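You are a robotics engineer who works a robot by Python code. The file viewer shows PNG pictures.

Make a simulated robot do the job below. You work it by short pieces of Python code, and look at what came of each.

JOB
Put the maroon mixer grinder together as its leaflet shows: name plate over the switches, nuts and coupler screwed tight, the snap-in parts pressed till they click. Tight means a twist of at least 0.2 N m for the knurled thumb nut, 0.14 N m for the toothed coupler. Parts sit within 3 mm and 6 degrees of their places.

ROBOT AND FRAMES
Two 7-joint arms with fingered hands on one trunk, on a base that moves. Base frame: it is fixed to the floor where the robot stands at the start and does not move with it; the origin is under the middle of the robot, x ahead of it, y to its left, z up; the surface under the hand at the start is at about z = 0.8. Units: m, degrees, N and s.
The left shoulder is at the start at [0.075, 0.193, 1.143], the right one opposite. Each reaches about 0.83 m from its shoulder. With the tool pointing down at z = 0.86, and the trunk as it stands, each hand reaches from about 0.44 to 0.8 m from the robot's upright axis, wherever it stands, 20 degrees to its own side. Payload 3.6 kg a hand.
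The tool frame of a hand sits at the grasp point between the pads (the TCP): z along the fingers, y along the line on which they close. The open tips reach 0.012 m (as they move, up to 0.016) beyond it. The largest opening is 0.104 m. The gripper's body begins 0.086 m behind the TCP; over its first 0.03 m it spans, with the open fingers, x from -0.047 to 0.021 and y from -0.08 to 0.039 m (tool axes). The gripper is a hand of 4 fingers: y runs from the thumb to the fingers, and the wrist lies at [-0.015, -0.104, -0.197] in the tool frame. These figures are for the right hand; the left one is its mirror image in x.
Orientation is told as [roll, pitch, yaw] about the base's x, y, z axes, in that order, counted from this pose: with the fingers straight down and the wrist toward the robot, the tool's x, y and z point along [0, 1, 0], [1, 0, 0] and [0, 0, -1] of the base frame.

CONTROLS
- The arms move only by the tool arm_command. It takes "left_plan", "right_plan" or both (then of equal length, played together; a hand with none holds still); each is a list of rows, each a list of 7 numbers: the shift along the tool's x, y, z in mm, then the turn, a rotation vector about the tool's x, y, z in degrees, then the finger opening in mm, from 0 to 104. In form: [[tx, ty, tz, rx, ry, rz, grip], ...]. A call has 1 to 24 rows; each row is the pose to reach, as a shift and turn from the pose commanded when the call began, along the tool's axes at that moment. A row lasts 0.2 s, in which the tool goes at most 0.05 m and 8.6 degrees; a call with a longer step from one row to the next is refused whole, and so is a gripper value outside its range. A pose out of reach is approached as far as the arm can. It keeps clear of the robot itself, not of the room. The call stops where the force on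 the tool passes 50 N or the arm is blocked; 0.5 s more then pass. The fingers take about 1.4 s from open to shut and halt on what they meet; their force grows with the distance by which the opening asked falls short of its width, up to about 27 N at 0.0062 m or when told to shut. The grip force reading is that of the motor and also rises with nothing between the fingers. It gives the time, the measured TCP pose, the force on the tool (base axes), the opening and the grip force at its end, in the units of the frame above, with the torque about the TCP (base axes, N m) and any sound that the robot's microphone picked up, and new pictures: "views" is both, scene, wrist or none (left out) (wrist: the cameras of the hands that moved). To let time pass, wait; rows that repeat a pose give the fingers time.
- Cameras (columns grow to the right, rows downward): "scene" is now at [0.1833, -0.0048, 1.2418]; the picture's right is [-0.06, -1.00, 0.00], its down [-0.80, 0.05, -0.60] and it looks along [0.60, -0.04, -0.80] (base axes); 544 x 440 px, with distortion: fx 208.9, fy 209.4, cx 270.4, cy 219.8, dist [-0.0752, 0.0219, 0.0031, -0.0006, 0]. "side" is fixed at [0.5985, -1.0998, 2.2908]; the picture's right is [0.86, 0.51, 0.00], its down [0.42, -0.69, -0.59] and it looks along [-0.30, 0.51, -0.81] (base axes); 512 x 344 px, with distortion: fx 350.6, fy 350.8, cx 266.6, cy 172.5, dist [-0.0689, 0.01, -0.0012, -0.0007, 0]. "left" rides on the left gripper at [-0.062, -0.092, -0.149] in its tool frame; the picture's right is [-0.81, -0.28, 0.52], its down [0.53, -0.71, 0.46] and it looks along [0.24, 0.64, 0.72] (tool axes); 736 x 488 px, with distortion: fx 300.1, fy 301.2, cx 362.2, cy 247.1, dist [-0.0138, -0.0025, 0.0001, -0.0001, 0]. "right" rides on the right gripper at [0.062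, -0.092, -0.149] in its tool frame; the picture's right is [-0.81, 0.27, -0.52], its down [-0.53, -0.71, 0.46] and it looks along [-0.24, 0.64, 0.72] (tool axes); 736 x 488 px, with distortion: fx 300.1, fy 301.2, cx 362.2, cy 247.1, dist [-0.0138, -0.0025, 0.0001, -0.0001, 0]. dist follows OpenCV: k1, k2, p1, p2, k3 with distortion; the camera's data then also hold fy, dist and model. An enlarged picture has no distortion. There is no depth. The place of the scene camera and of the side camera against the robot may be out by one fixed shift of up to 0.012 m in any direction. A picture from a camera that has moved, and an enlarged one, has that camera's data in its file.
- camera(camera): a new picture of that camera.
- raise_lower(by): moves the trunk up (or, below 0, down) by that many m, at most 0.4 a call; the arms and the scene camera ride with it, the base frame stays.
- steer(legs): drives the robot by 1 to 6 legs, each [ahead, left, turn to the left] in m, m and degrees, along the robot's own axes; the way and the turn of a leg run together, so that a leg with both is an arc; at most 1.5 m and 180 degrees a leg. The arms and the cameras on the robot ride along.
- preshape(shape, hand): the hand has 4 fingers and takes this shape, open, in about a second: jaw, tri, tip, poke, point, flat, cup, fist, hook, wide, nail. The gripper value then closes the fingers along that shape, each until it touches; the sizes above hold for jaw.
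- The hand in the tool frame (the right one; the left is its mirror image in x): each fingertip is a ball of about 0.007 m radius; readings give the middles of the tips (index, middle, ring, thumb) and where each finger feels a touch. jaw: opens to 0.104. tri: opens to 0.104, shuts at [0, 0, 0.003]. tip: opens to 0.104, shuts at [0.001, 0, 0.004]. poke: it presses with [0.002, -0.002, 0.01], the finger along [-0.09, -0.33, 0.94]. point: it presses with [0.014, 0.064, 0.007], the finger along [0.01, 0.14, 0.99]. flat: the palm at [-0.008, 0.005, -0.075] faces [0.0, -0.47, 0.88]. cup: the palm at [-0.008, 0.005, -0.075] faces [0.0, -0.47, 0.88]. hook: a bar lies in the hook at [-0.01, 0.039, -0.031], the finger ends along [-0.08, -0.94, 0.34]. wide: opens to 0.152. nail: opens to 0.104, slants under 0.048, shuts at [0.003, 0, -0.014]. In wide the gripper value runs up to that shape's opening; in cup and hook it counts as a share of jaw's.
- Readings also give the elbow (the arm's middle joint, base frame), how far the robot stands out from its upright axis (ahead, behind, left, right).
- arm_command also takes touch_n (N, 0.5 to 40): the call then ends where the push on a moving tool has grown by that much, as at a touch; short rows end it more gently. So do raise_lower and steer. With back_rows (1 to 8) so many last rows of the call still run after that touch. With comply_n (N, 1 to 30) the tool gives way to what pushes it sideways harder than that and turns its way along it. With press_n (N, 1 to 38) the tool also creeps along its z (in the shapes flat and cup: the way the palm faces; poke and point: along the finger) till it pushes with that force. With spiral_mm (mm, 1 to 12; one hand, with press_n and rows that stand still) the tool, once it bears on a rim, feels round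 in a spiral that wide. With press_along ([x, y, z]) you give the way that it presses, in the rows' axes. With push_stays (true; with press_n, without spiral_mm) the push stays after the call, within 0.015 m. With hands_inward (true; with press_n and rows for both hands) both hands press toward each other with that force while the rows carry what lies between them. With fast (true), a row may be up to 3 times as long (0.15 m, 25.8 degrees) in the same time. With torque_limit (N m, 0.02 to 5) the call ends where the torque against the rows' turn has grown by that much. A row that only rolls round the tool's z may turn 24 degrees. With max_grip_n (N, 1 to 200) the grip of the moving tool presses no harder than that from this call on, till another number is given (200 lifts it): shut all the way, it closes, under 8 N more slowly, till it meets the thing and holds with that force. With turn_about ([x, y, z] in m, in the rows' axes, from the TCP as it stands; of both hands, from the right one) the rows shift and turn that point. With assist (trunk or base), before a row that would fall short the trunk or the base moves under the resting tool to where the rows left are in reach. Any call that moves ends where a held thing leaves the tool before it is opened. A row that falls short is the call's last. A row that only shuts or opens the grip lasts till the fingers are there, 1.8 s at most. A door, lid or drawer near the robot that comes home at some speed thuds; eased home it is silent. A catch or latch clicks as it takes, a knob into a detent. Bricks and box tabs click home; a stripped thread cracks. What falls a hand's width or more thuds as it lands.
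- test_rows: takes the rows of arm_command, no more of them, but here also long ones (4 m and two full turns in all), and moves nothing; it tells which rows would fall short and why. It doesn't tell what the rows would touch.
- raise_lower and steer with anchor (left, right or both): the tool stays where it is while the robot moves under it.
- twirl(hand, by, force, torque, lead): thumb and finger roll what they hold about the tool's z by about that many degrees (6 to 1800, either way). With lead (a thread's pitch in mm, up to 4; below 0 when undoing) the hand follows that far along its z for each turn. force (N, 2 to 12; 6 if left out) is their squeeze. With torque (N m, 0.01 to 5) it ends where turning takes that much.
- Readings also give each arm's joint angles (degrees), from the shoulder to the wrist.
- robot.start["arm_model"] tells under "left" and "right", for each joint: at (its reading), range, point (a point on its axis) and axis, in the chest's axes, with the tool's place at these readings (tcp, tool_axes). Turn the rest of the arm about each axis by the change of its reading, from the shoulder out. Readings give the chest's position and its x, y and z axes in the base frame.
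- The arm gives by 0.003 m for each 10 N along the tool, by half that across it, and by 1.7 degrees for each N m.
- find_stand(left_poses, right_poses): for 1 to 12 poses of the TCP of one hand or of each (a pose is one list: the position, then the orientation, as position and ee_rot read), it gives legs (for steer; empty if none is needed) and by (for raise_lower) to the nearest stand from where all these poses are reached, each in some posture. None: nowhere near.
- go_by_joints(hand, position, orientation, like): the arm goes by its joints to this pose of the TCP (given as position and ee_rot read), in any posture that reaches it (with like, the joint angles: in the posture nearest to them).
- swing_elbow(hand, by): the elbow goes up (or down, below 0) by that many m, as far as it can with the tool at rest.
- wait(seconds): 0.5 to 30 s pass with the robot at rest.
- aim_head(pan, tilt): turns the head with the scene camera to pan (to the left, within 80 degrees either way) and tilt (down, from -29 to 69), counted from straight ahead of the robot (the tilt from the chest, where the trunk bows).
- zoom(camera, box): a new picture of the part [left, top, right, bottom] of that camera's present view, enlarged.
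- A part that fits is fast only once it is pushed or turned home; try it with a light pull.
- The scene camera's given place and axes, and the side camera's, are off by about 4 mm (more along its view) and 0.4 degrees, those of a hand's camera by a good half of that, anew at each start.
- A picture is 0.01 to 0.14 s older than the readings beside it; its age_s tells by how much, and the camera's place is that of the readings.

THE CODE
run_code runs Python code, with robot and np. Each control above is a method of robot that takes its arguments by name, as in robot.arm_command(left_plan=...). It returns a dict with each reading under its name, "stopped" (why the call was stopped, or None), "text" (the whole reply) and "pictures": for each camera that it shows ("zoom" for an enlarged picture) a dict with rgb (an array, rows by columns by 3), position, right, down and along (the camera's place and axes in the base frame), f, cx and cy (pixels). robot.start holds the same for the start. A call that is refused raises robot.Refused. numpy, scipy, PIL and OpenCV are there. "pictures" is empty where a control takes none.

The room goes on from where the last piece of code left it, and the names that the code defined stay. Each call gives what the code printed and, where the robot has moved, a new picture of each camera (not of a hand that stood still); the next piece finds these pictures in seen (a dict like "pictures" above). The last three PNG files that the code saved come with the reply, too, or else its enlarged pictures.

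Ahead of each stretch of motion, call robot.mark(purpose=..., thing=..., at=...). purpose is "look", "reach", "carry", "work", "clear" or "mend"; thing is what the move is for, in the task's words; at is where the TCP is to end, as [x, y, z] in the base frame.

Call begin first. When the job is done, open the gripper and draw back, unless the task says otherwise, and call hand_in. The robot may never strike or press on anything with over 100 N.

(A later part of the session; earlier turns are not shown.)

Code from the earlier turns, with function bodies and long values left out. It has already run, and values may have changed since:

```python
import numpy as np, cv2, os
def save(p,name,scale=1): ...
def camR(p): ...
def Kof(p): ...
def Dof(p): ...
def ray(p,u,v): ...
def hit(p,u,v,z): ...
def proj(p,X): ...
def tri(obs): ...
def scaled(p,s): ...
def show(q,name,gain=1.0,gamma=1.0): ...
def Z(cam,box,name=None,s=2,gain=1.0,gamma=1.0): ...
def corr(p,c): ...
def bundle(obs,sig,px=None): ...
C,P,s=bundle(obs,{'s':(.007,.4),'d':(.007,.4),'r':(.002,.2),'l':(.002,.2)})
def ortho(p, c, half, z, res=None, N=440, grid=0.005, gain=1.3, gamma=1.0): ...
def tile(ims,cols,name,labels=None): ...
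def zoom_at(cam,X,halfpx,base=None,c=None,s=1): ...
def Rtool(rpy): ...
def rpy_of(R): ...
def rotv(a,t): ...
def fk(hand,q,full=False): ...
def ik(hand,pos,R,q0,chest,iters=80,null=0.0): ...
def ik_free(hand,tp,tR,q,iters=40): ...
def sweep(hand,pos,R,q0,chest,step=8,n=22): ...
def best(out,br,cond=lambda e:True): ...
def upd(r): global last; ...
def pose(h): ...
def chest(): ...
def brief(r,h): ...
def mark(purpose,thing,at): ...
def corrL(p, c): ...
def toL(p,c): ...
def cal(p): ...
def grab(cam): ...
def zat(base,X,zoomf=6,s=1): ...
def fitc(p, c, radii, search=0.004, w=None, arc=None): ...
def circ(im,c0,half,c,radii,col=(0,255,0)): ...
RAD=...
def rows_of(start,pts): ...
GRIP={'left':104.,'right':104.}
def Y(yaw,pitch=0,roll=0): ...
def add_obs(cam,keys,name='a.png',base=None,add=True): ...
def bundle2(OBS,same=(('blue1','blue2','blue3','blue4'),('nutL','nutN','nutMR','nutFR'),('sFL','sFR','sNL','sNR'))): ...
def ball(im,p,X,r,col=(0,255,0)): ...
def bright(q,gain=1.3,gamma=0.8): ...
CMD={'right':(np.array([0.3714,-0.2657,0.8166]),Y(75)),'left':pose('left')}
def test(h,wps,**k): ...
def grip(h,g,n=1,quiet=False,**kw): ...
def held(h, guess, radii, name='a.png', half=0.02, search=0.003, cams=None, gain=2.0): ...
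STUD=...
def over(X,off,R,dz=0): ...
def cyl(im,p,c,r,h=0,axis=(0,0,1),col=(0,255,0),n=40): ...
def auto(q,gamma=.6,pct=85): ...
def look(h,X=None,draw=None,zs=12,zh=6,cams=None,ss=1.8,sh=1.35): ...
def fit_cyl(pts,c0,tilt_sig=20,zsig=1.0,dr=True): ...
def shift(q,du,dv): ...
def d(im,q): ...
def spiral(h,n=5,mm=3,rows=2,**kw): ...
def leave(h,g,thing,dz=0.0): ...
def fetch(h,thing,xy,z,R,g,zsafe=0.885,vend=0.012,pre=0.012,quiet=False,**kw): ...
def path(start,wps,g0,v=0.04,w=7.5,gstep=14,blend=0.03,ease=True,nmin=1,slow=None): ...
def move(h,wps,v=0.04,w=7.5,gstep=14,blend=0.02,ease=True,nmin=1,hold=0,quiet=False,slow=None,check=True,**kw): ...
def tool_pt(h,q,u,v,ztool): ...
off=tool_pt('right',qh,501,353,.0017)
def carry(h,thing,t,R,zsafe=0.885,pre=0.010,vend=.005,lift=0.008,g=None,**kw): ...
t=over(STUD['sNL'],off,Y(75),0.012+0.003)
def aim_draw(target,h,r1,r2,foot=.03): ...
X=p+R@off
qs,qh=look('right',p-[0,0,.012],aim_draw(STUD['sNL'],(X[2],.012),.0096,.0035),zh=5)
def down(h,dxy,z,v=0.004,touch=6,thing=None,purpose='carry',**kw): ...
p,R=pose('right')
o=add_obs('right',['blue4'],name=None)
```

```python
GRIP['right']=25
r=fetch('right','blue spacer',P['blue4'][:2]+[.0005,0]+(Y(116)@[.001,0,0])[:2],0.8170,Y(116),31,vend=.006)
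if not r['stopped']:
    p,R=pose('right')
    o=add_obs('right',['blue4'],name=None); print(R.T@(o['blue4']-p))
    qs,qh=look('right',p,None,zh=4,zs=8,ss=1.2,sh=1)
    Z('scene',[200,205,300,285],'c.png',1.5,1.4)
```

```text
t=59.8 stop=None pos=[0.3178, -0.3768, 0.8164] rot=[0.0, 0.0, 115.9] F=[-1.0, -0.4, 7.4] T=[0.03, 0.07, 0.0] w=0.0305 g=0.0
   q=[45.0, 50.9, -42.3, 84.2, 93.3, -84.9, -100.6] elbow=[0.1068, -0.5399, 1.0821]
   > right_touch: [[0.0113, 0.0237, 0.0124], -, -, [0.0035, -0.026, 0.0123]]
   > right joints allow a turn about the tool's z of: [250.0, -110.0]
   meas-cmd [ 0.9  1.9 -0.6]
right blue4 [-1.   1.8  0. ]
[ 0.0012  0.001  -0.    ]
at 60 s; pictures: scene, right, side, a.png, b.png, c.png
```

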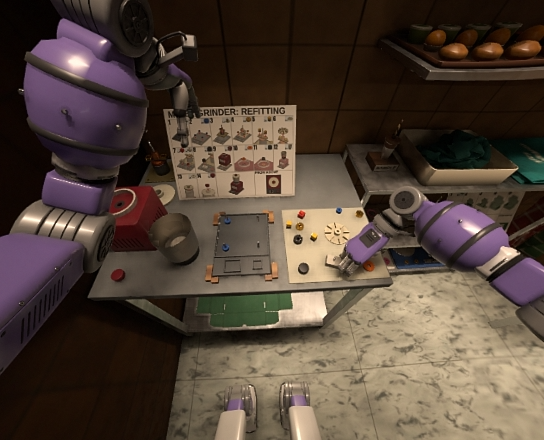

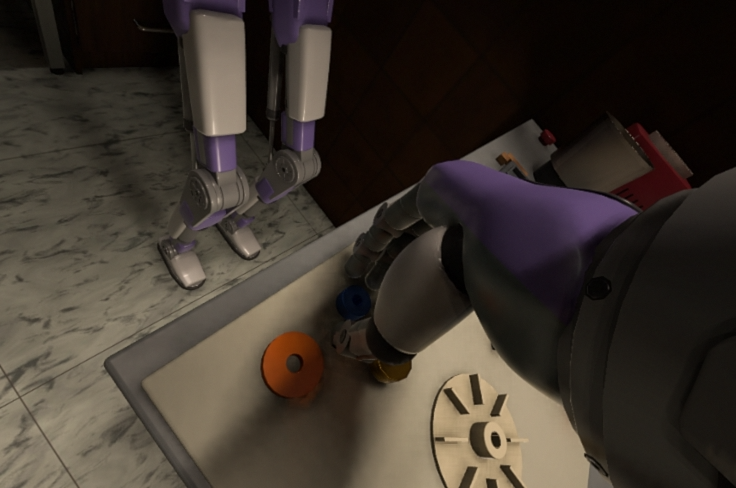

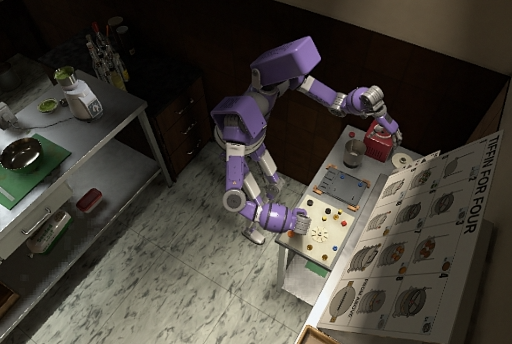

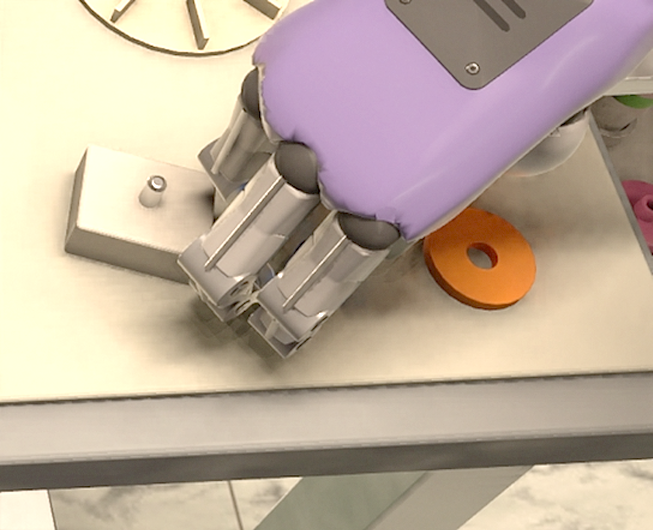

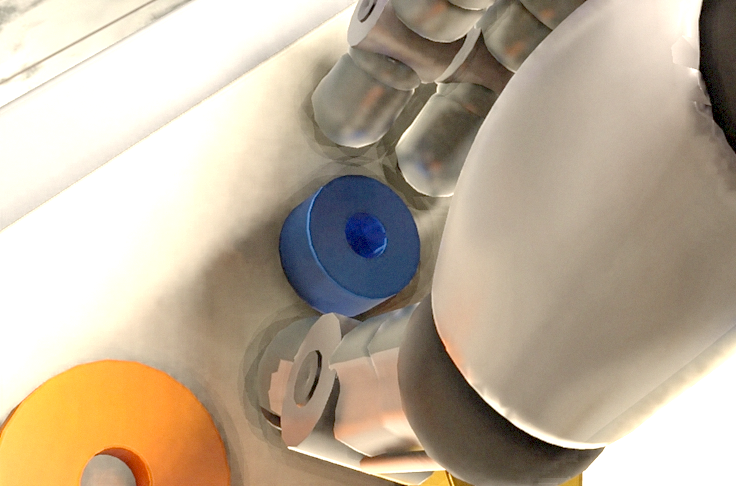

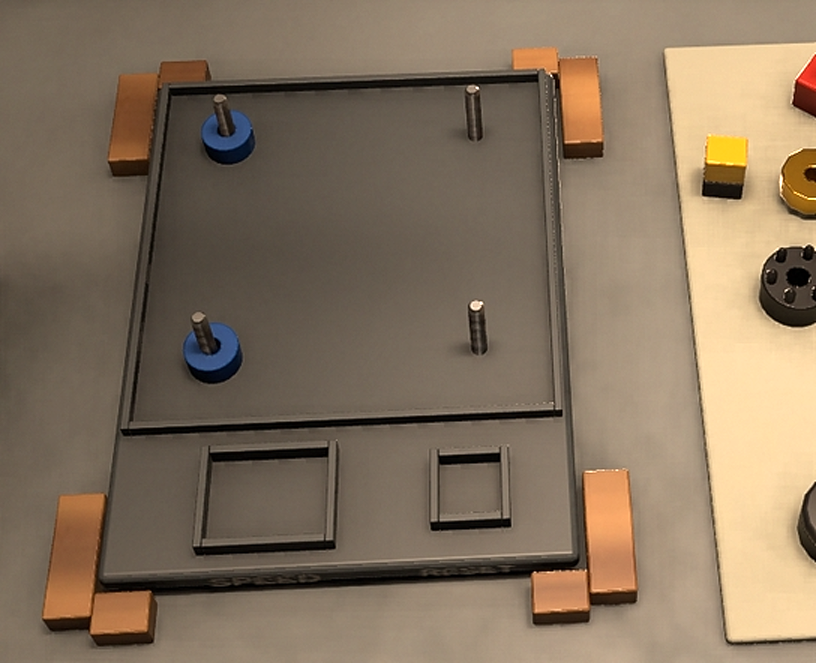

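```python
def meas(keys,cam='scene',src=None,rad=None,name='c.png',search=.004):
    b=grab(cam); out={}; ims=[]
    for k in keys:
        X0=(src or P)[k]; q=zat(b,X0)
        if q is None: continue
        rr=rad or RAD[k]; X=fitc(cal(q),X0,rr,search); out[k]=X; print(' ',k,X,np.round((X-X0)*1000,1))
        ims.append(circ(ortho(cal(q),X0,.015,X0[2],N=220,grid=0,gain=1.6),X0,.015,X,rr))
    if name: tile(ims,len(ims),name,list(out))
    return out
meas(['nutL','coup','blue1'],name=None)
o=meas(list(STUD),src=STUD,rad=[.0022])
c,Rc=CMD['right']
r=move('right',[(c+[0,0,.0015],Rc,26)],ease=False,quiet=True)
r=grip('right',0,max_grip_n=8)
qs,qh=look('right',None,None,zh=5,zs=8,ss=1)
```

```text
nutL [ 0.4636 -0.246   0.8209] [-0.6 -0.1  0. ]
  coup [ 0.4172 -0.2339  0.82  ] [-0.2 -0.   0. ]
  blue1 [ 0.5275 -0.3915  0.8166] [-0.3  0.   0. ]
  sFL [ 0.4928 -0.0146  0.8456] [1.7 1.1 0. ]
  sFR [ 0.4929 -0.1127  0.8456] [1.5 0.9 0. ]
  sNL [ 0.3943 -0.0147  0.8456] [1.6 0.9 0. ]
  sNR [ 0.3946 -0.1129  0.8456] [1.7 0.7 0. ]
t=61.4 stop=None pos=[0.3176, -0.379, 0.8187] rot=[0.2, 0.1, 115.8] F=[0.8, -2.5, 4.6] T=[-0.1, -0.07, 0.0] w=0.0078 g=0.9
   q=[45.0, 51.1, -42.2, 84.6, 93.1, -84.8, -100.2] elbow=[0.1063, -0.5426, 1.0837]
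   > right_touch: [[0.005, 0.0073, 0.0048], [-0.0035, 0.0079, 0.0036], -, [0.0026, -0.018, 0.0109]]
   > right joints allow a turn about the tool's z of: [250.0, -110.0]
   tips [[0.0096, 0.0121, 0.0051], [-0.0093, 0.0129, 0.0036], [-0.025, -0.0063, -0.0548], [0.0002, -0.0171, 0.0044]]
at 61 s; pictures: scene, right, side, c.png, a.png, b.png
```

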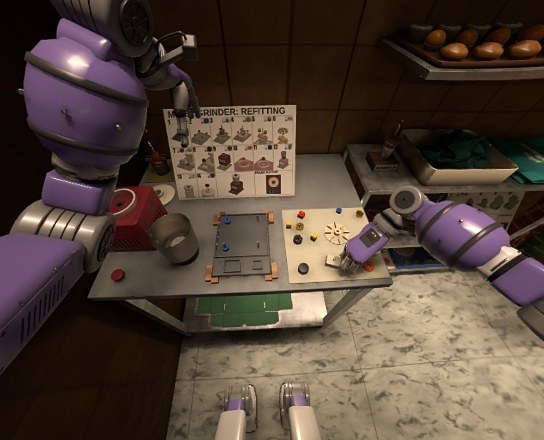

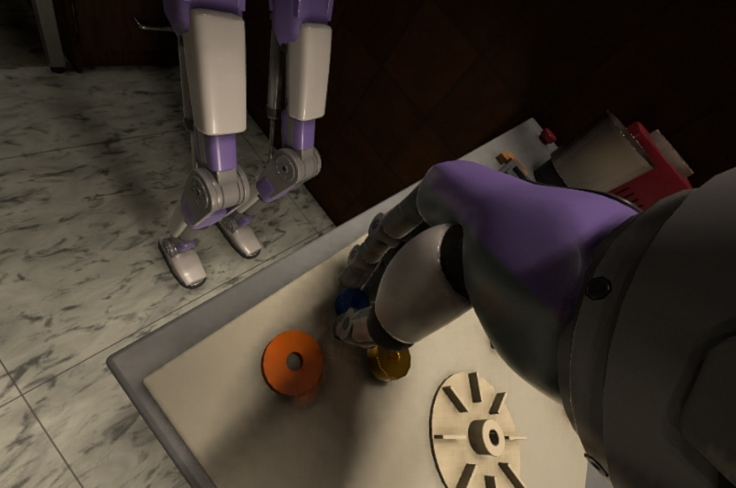

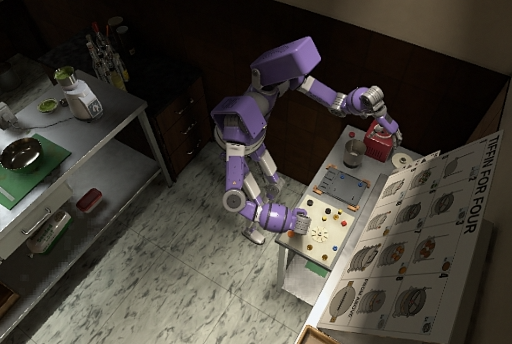

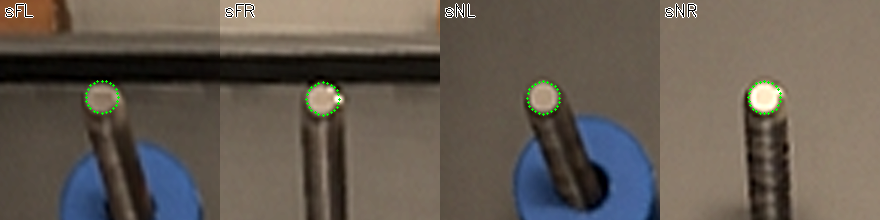

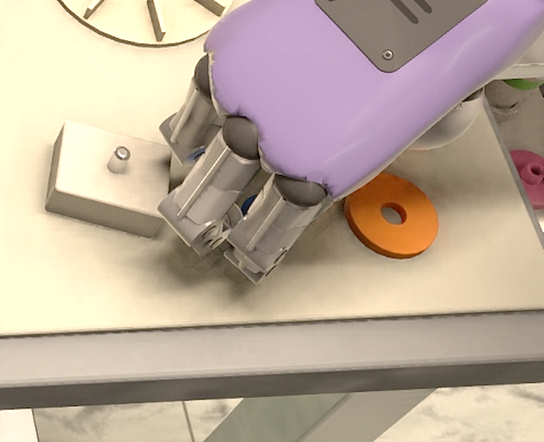

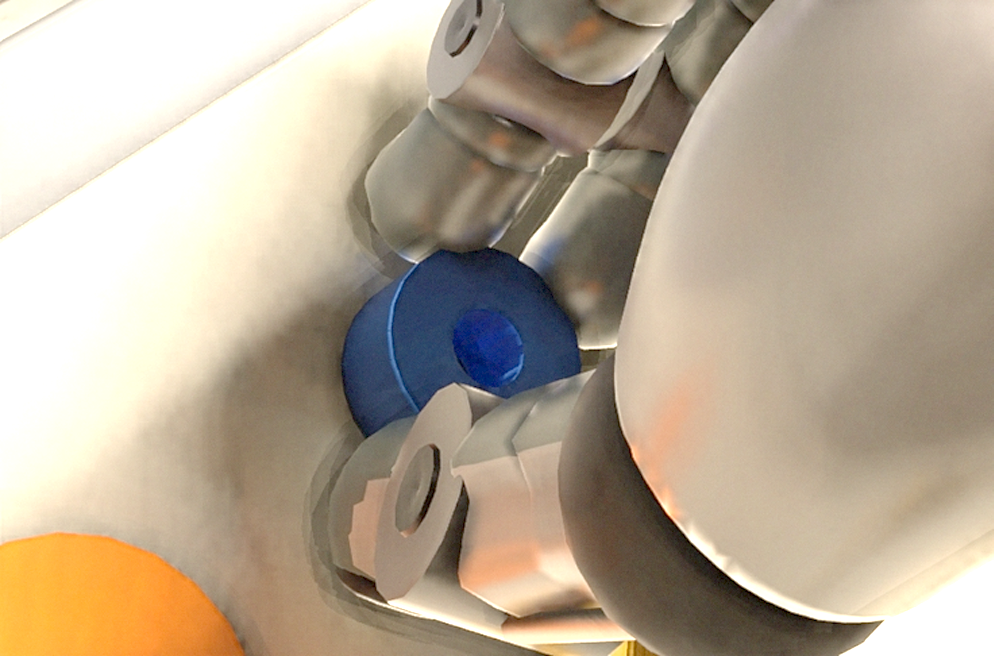

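```python
for k in STUD: STUD[k]=STUD[k]+[.0019,.0009,0]
c,Rc=CMD['right']
r=move('right',[(c+[0,0,.0012],Rc,0)],ease=False,hold=2)
print(r['right_fingertips'])
qs,qh=look('right',None,None,zh=5,zs=8,ss=1)
```

```text
t=62.5 stop=None pos=[0.3155, -0.3786, 0.818] rot=[0.2, 0.0, 115.8] F=[-0.8, 0.0, 0.6] T=[-0.03, 0.02, 0.0] w=0.009 g=8.1
   q=[44.8, 51.2, -42.2, 84.8, 93.3, -84.8, -100.2] elbow=[0.1058, -0.5414, 1.0816]
   > right_touch: [[0.0059, 0.0082, 0.004], [-0.0056, 0.0089, 0.0051], -, [0.0001, -0.0081, 0.003]]
   > right joints allow a turn about the tool's z of: [250.0, -110.0]
   meas-cmd [-1.4  0.1 -1.7]
[[0.0104, 0.0106, 0.0037], [-0.0097, 0.0112, 0.0041], [-0.025, -0.0056, -0.063], [0.0, -0.0128, 0.0031]]
at 62 s; pictures: scene, side, a.png, b.png
```

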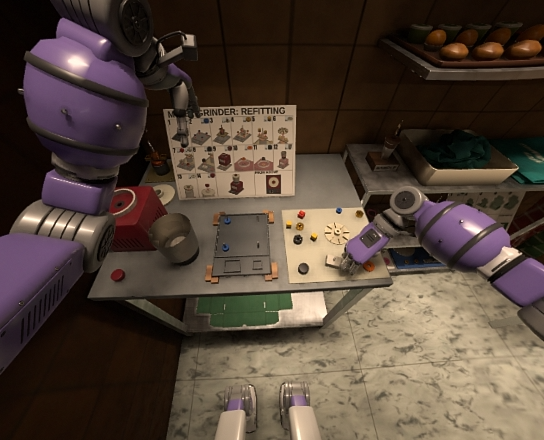

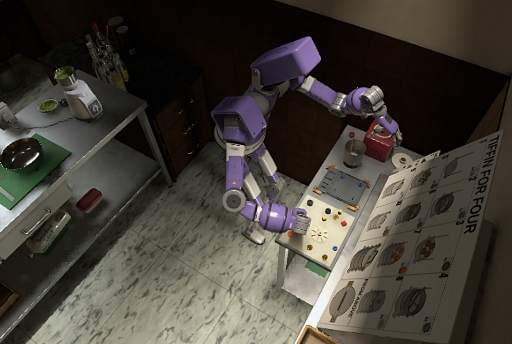

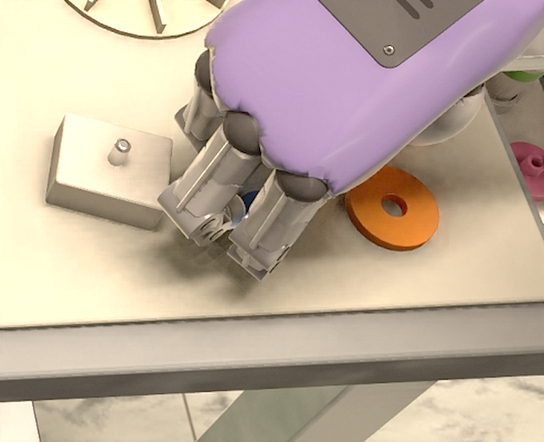

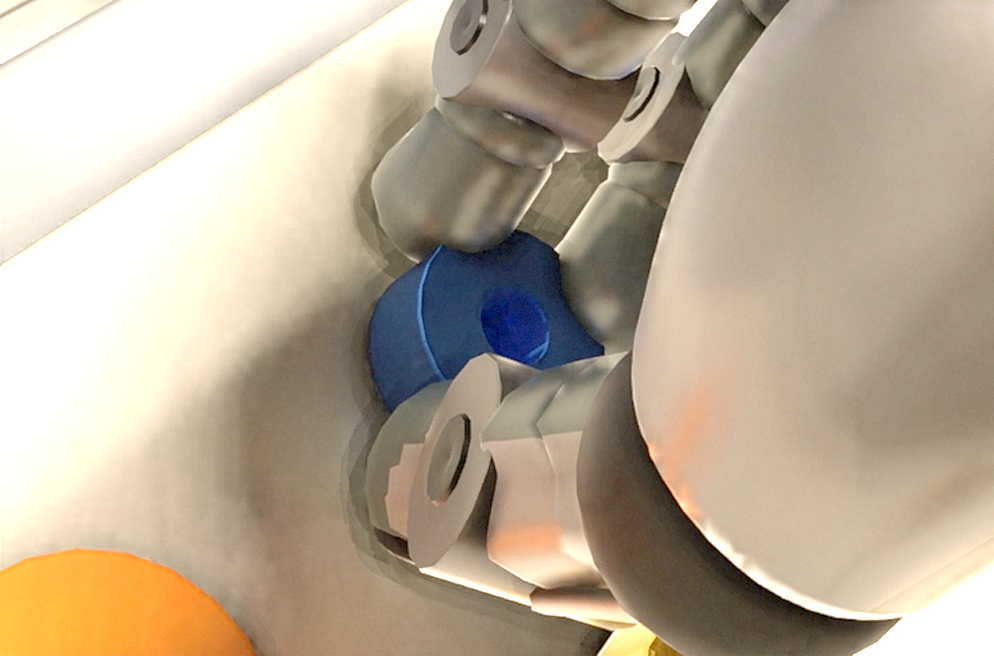

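```python
off=tool_pt('right',qh,516,326,.0025); print(off)
t=over(STUD['sNR'],off,Y(75),0.012+0.003)
r=carry('right','blue spacer',t,Y(75),hold=1)
X=CMD['right'][0]+CMD['right'][1]@off
qs,qh=look('right',CMD['right'][0]-[0,0,.012],aim_draw(STUD['sNR'],(X[2],.012),.0096,.0035),zh=5)
```

```text
[-0.0027  0.0029  0.0025]
t=65.7 stop=None pos=[0.3929, -0.113, 0.8627] rot=[0.2, 0.2, 74.9] F=[0.1, 1.0, -0.1] T=[0.03, 0.01, 0.02] w=0.0089 g=8.1
   q=[53.3, 24.5, -50.9, 95.1, 59.3, -67.0, -28.3] elbow=[0.1759, -0.4196, 1.0341]
   > right_touch: [[0.0056, 0.0085, 0.0031], [-0.0063, 0.0088, 0.0057], -, [-0.0005, -0.008, 0.003]]
   > right joints allow a turn about the tool's z of: [140.0, -150.0]
   meas-cmd [ 1.5  1.8 -0.4]
at 66 s; pictures: scene, right, side, a.png, b.png
```

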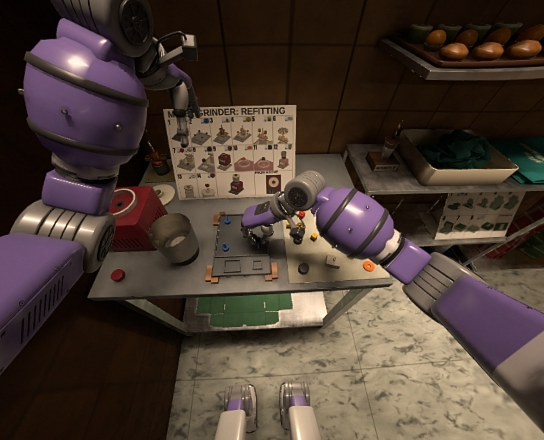

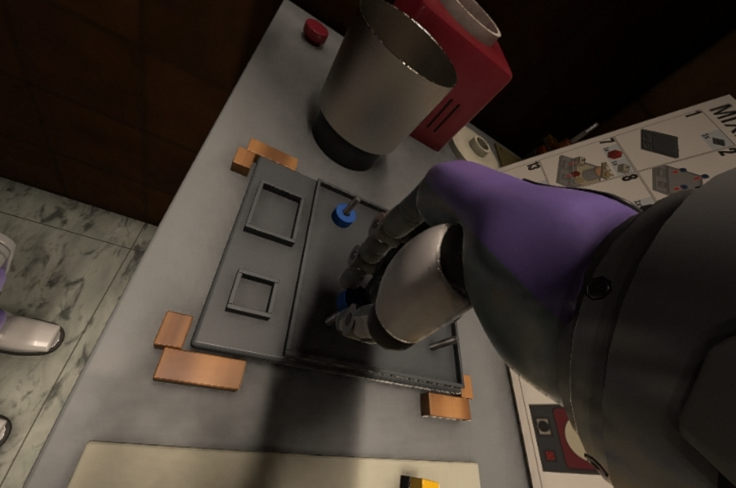

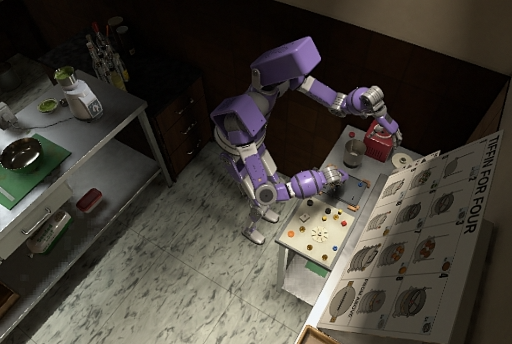

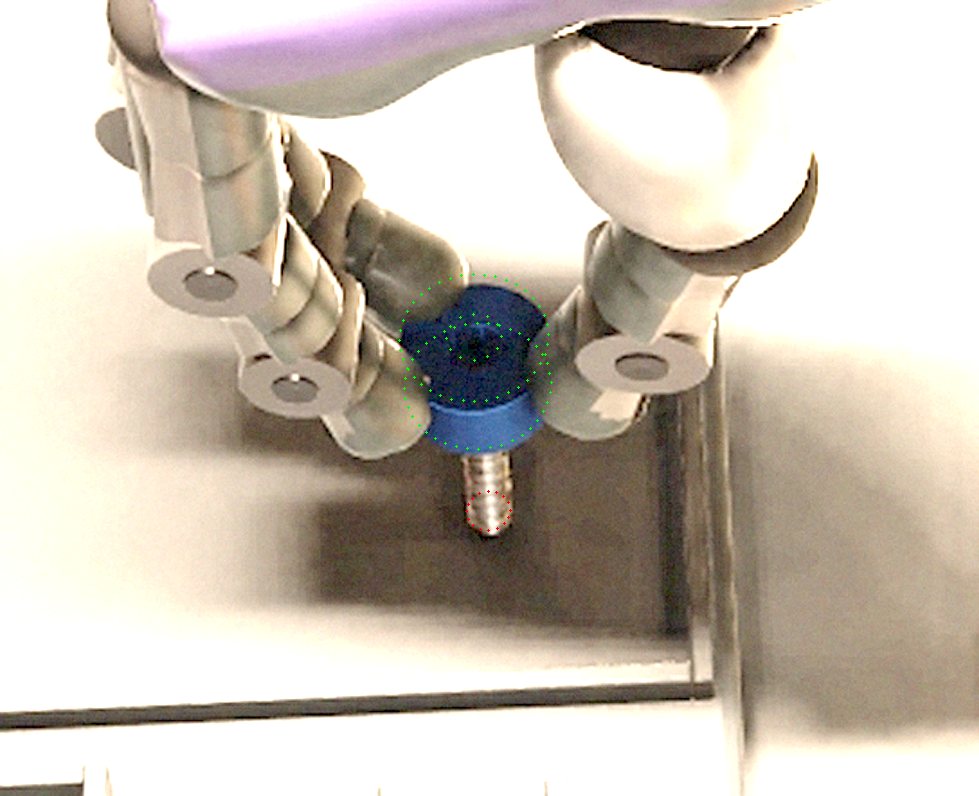

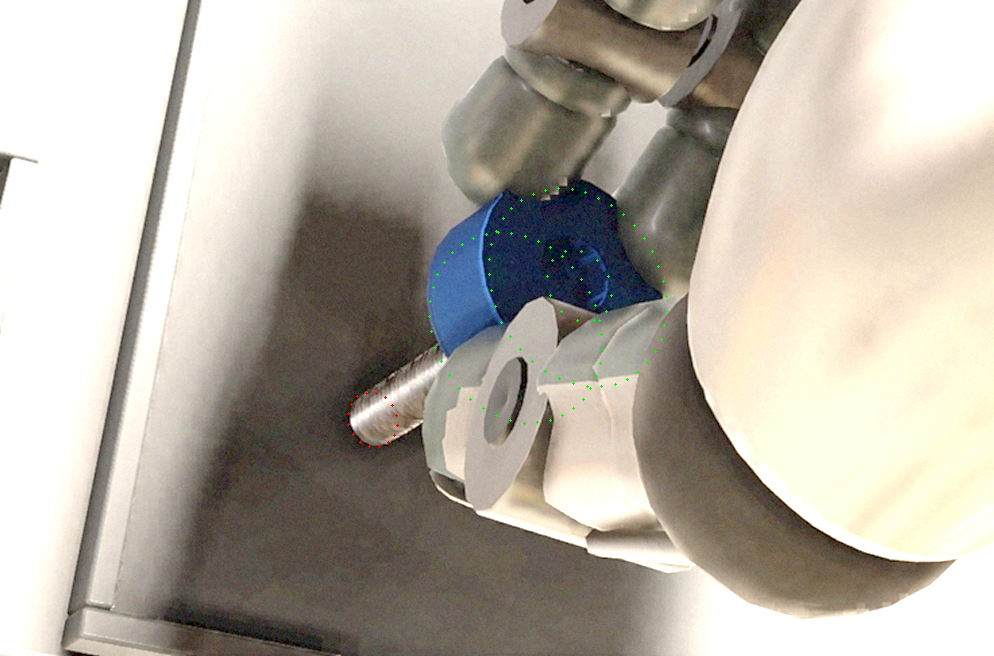

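```python
r=down('right',[0,-.0003],0.830,thing='blue spacer')
```

```text
t=67.1 stop=stopped in row 5 (right hand): the force on the tool changed by as much as was asked; the commanded pose now lies on the row's line, as far along as the tool got pos=[0.393, -0.113, 0.857] rot=[0.1, 0.0, 74.8] F=[0.1, -0.7, 1.7] T=[0.03, 0.02, 0.02] w=0.0091 g=7.7
   q=[52.8, 24.4, -50.9, 94.2, 59.2, -65.9, -29.2] elbow=[0.1735, -0.4189, 1.0345]
   > right_touch: [[0.0053, 0.0078, 0.0041], [-0.0063, 0.0083, 0.0063], -, [0.0006, -0.0091, 0.0031]]
   > right joints allow a turn about the tool's z of: [150.0, -150.0]
   > stopped in row 5 (right hand): the force on the tool changed by as much as was asked; the commanded pose now lies on the row's line, as far along as the tool got
   meas-cmd [0. 0. 0.]
at 67 s; pictures: scene, right, side
```

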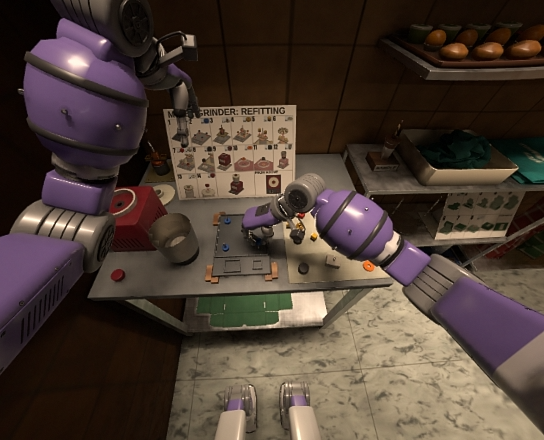

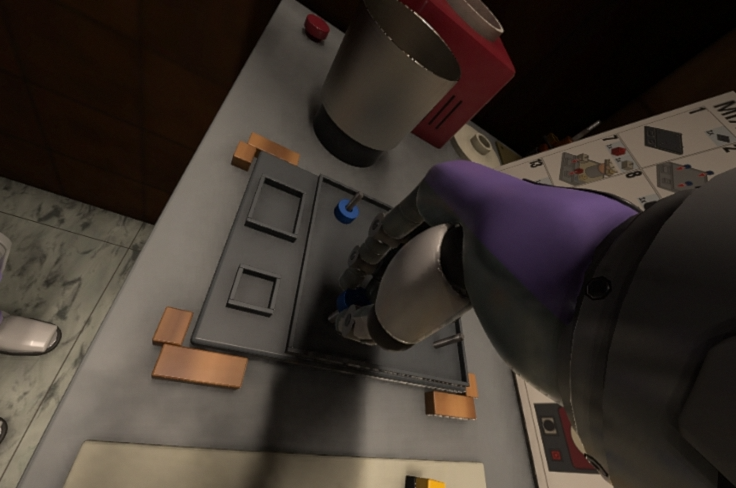

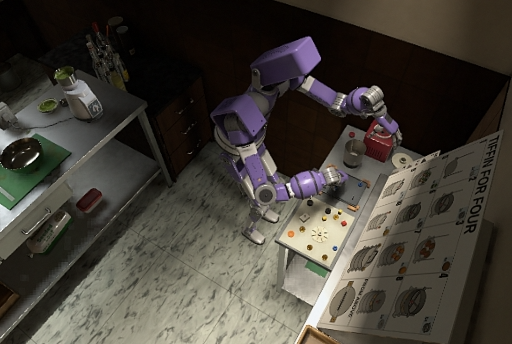

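```python
p,R=pose('right'); X=p+R@off
qs,qh=look('right',p-[0,0,.012],aim_draw(STUD['sNR'],(X[2],.012),.0096,.0035),zh=5)
```

```text
at 67 s; pictures: a.png, b.png
```

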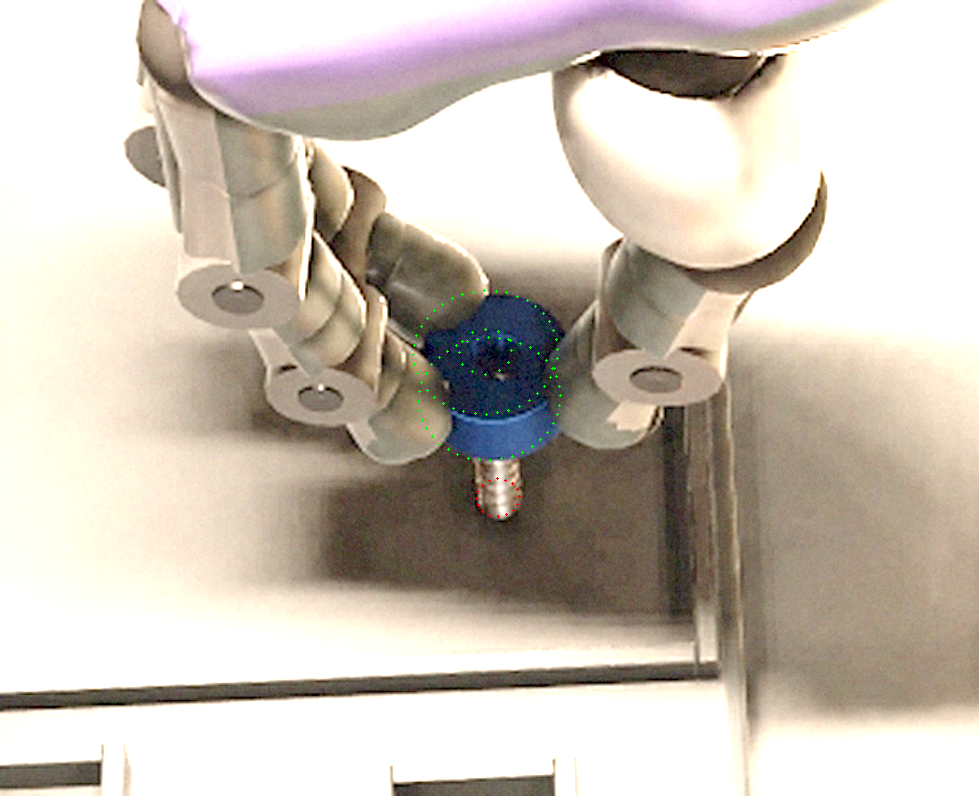

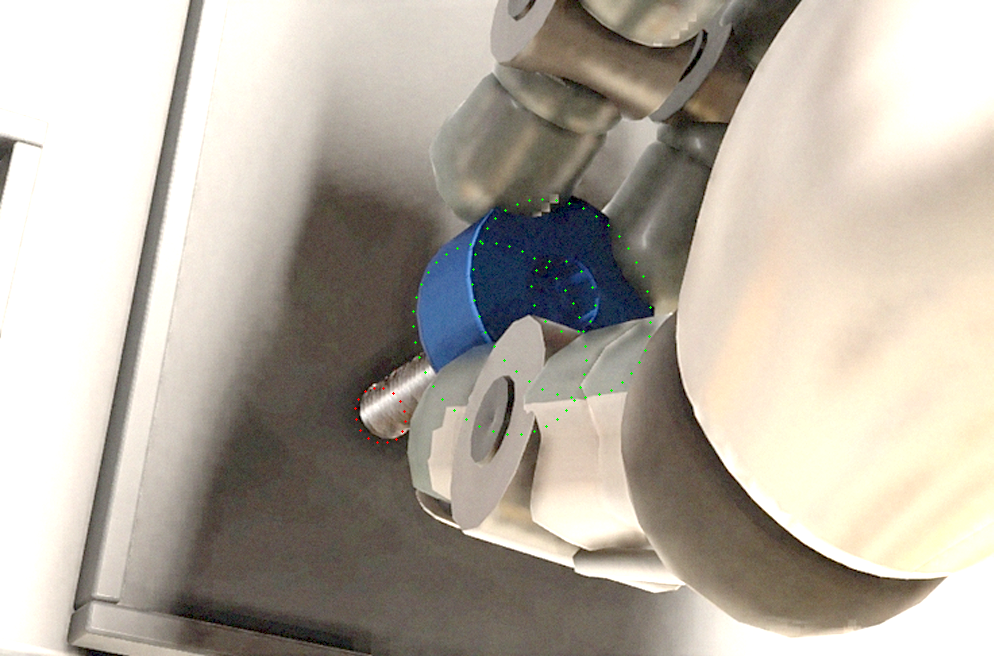

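```python
r=down('right',[-.0003,.0006],0.8305,touch=8,thing='blue spacer')
```

```text
t=68.3 stop=stopped in row 4 (right hand): the force on the tool changed by as much as was asked; the commanded pose now lies on the row's line, as far along as the tool got pos=[0.3914, -0.1134, 0.8556] rot=[0.0, -0.3, 75.0] F=[-0.4, 0.0, -0.1] T=[-0.03, -0.01, 0.0] w=0.0092 g=7.7
   q=[52.5, 24.4, -50.9, 94.4, 59.0, -65.6, -29.3] elbow=[0.1752, -0.4215, 1.0303]
   > right_touch: [[0.0054, 0.0079, 0.0045], [-0.0061, 0.0086, 0.0062], -, [-0.0001, -0.0095, 0.0031]]
   > right joints allow a turn about the tool's z of: [150.0, -150.0]
   > stopped in row 4 (right hand): the force on the tool changed by as much as was asked; the commanded pose now lies on the row's line, as far along as the tool got
   meas-cmd [0. 0. 0.]
at 68 s; pictures: scene, side
```

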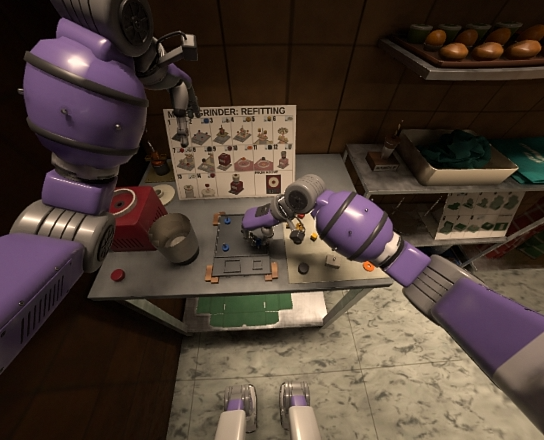

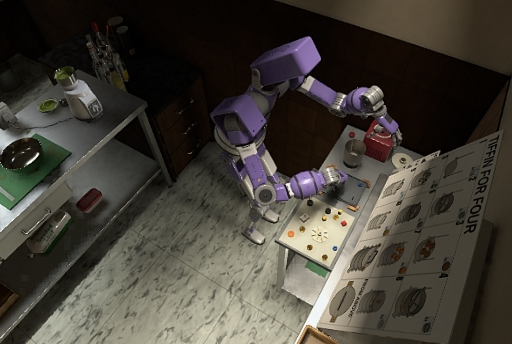

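```python
def press(h,n,rows=6,**kw):
    r=upd(robot.arm_command(**{h+'_plan':[[0,0,0,0,0,0,GRIP[h]]]*rows},press_n=n,**kw)); CMD[h]=pose(h); brief(r,h); return r
mark('work','blue spacer',[.392,-.114,.83])
r=press('right',5,8)
```

```text
t=70.2 stop=None pos=[0.3916, -0.1123, 0.8481] rot=[-0.1, -0.3, 75.0] F=[2.5, 0.1, 1.4] T=[-0.01, -0.02, 0.0] w=0.009 g=7.3
   q=[52.0, 24.2, -51.2, 93.4, 58.7, -64.6, -30.1] elbow=[0.1691, -0.4198, 1.0309]
   > right_touch: [[0.0052, 0.0073, 0.004], [-0.0056, 0.0093, 0.0043], -, [-0.0018, -0.0089, 0.0034]]
   > right joints allow a turn about the tool's z of: [150.0, -150.0]
at 70 s; pictures: scene, right, side
```

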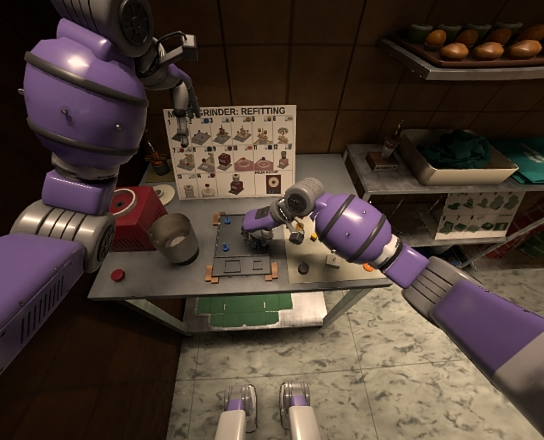

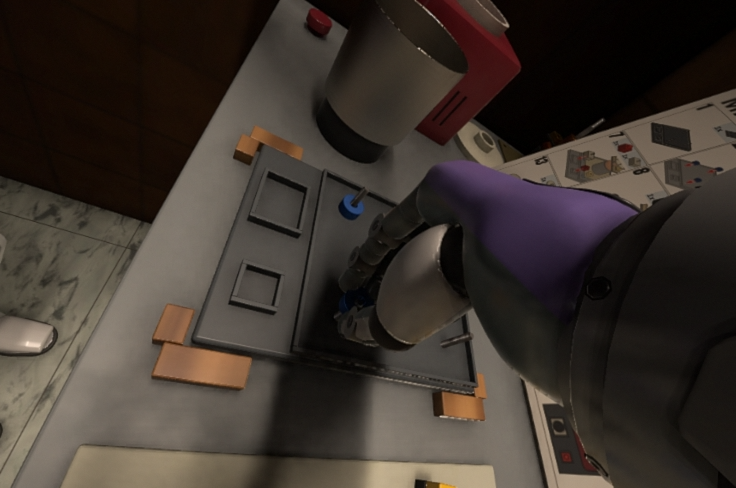

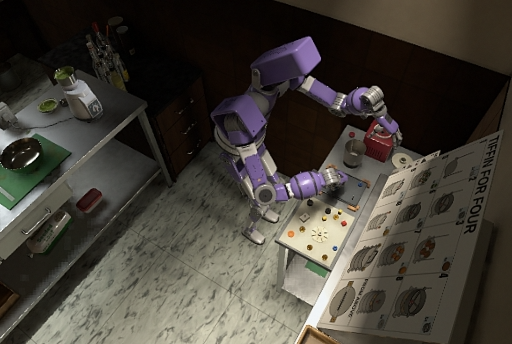

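```python
r=down('right',[.0005,0],0.8305,touch=8,thing='blue spacer')
```

```text
t=72.0 stop=None pos=[0.3931, -0.1123, 0.8299] rot=[0.0, -0.3, 75.0] F=[1.9, 0.5, 0.8] T=[0.04, -0.02, -0.01] w=0.0094 g=7.8
   q=[51.1, 23.5, -51.7, 90.6, 58.5, -62.5, -32.2] elbow=[0.1688, -0.4162, 1.024]
   > right_touch: [[0.0052, 0.0075, 0.0039], [-0.0054, 0.0089, 0.0047], -, [-0.0004, -0.0096, 0.0034]]
   > right joints allow a turn about the tool's z of: [140.0, -140.0]
   meas-cmd [ 1.   0.  -0.6]
at 72 s; pictures: scene, right, side
```

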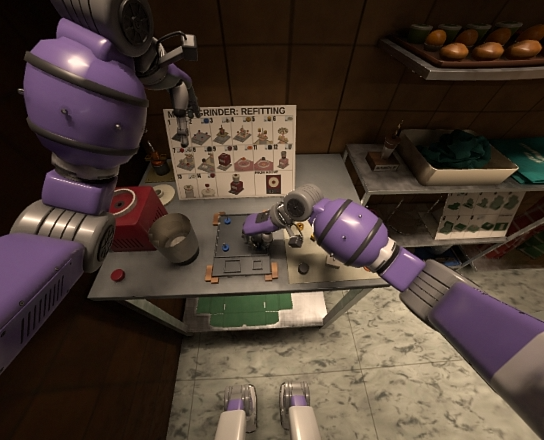

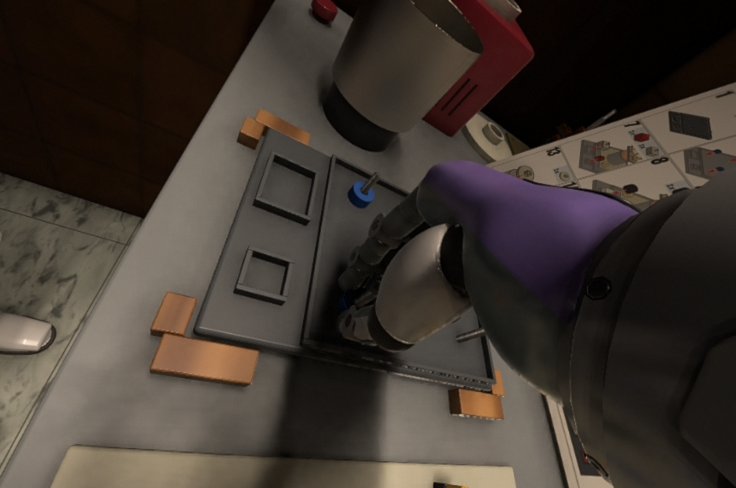

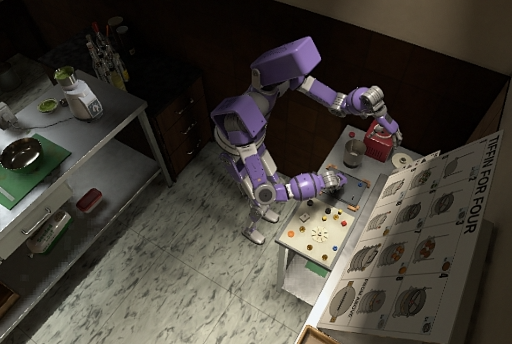

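```python
leave('right',24,'blue spacer')
r=fetch('right','blue spacer',P['blue1'][:2],0.8192,Y(35),31,vend=.006)
if not r['stopped']:
    p,R=pose('right')
    o=add_obs('right',['blue1'],name=None); print(R.T@(o['blue1']-p))
    o=meas(list(STUD),src=STUD,rad=[.0022])
    qs,qh=look('right',p,None,zh=4,zs=8,ss=1.2,sh=1)
```

```text
t=76.6 stop=None pos=[0.5264, -0.391, 0.8198] rot=[0.0, 0.6, 34.9] F=[-0.4, 0.5, 0.8] T=[0.01, 0.01, -0.04] w=0.032 g=0.1
   q=[54.1, 35.3, -33.1, 62.5, 65.8, -53.2, -35.0] elbow=[0.1667, -0.4768, 1.0631]
   > right joints allow a turn about the tool's z of: [130.0, -30.0]
   meas-cmd [-1.4  0.5  0.6]
right blue1 [0.4 0.8 0. ]
[-0.0007  0.0016  0.0032]
  sFL [ 0.4926 -0.0149  0.8456] [-0.4 -0.1  0. ]
  sFR [ 0.4927 -0.113   0.8456] [-0.6 -0.3  0. ]
  sNL [ 0.3942 -0.0149  0.8456] [-0.4 -0.2  0. ]
  sNR [ 0.3945 -0.1131  0.8456] [-0.3 -0.4  0. ]
at 77 s; pictures: scene, right, side, c.png, a.png, b.png
```

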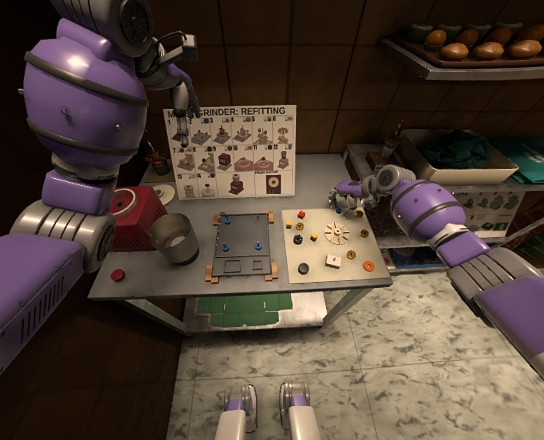

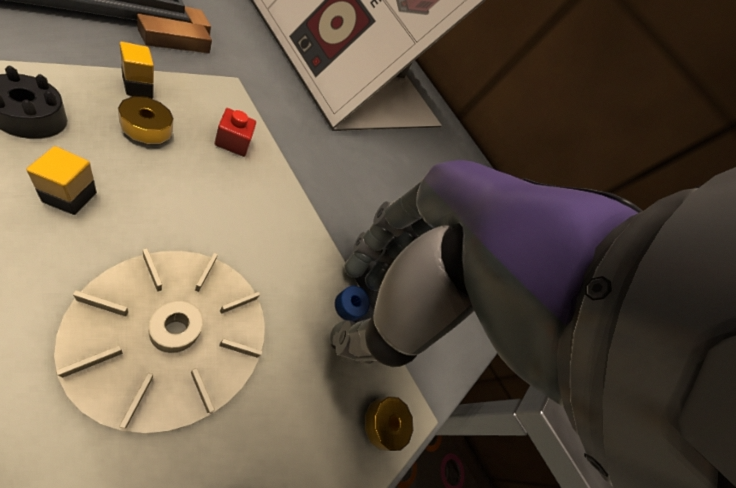

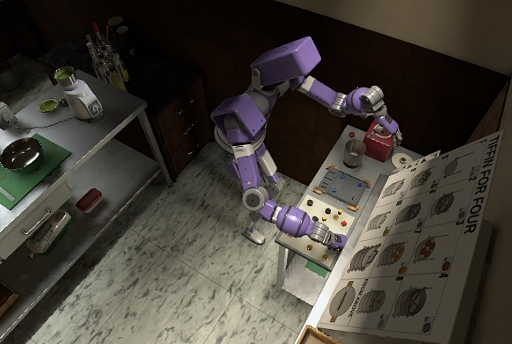

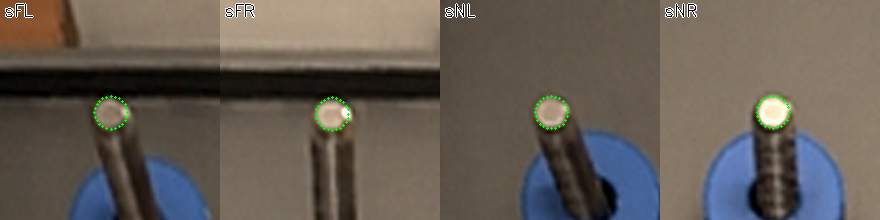

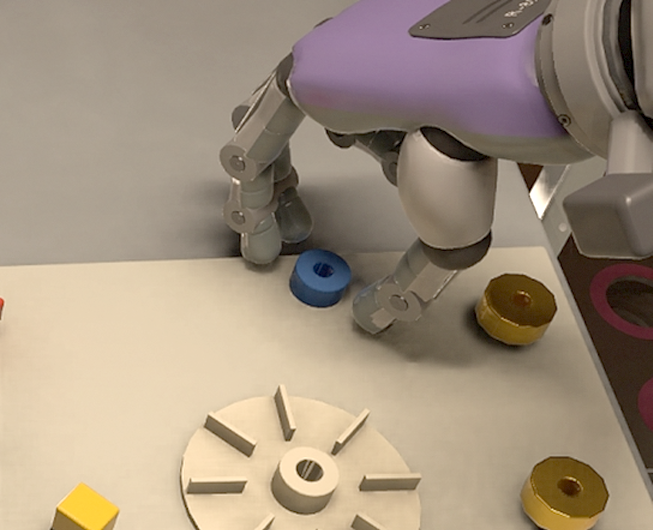

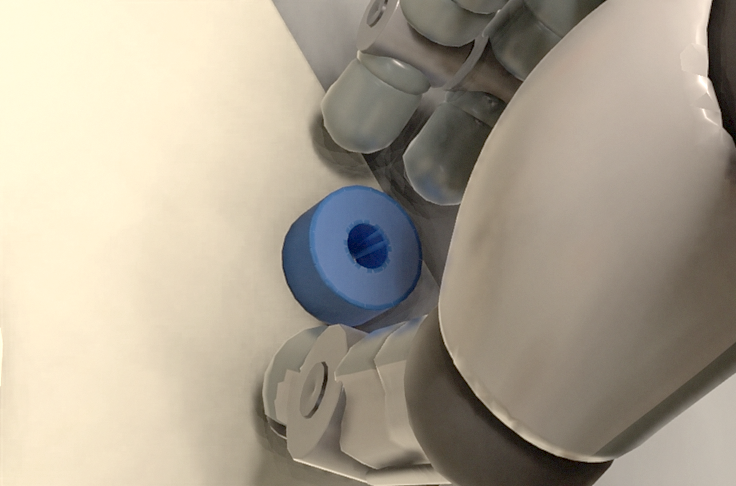

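```python
for k in('red','br1','br2','shaft','knob'): P[k]=P[k]+[.0008,-.0023,-.0010]
bh=grab('right'); KEEP={k:zat(bh,P[k]-[0,0,.01],5) for k in('red','br1','br2')}; KEEP['fan']=zat(bh,P['fan'],2.2)
add_obs('right',['fan','nutFR','nutL'],name=None,base=bh)
c,Rc=CMD['right']
r=move('right',[(c+[0,0,-.0012],Rc,27)],ease=False,quiet=True)
r=grip('right',0,max_grip_n=8)
qs,qh=look('right',None,None,zh=5,zs=8,ss=1)
```

```text
right fan [0.2 0.5 0. ]
right nutFR [0.6 0.4 0. ]
right nutL [0.7 1.1 0. ]
t=78.4 stop=None pos=[0.5284, -0.3913, 0.8163] rot=[0.0, 0.7, 34.9] F=[0.5, 0.0, 0.2] T=[0.02, 0.01, -0.06] w=0.015 g=7.8
   q=[54.3, 35.1, -33.2, 62.0, 65.8, -53.1, -35.3] elbow=[0.1667, -0.4799, 1.065]
   > right_touch: [[0.0079, 0.0085, 0.0042], [-0.0063, 0.0076, 0.0037], -, [0.0018, -0.0095, 0.0014]]
   > right joints allow a turn about the tool's z of: [130.0, -30.0]
   tips [[0.0086, 0.0134, 0.0043], [-0.0091, 0.0126, 0.0043], [-0.0242, -0.0066, -0.0578], [0.0005, -0.0145, 0.0024]]
at 78 s; pictures: scene, right, side, a.png, b.png
```

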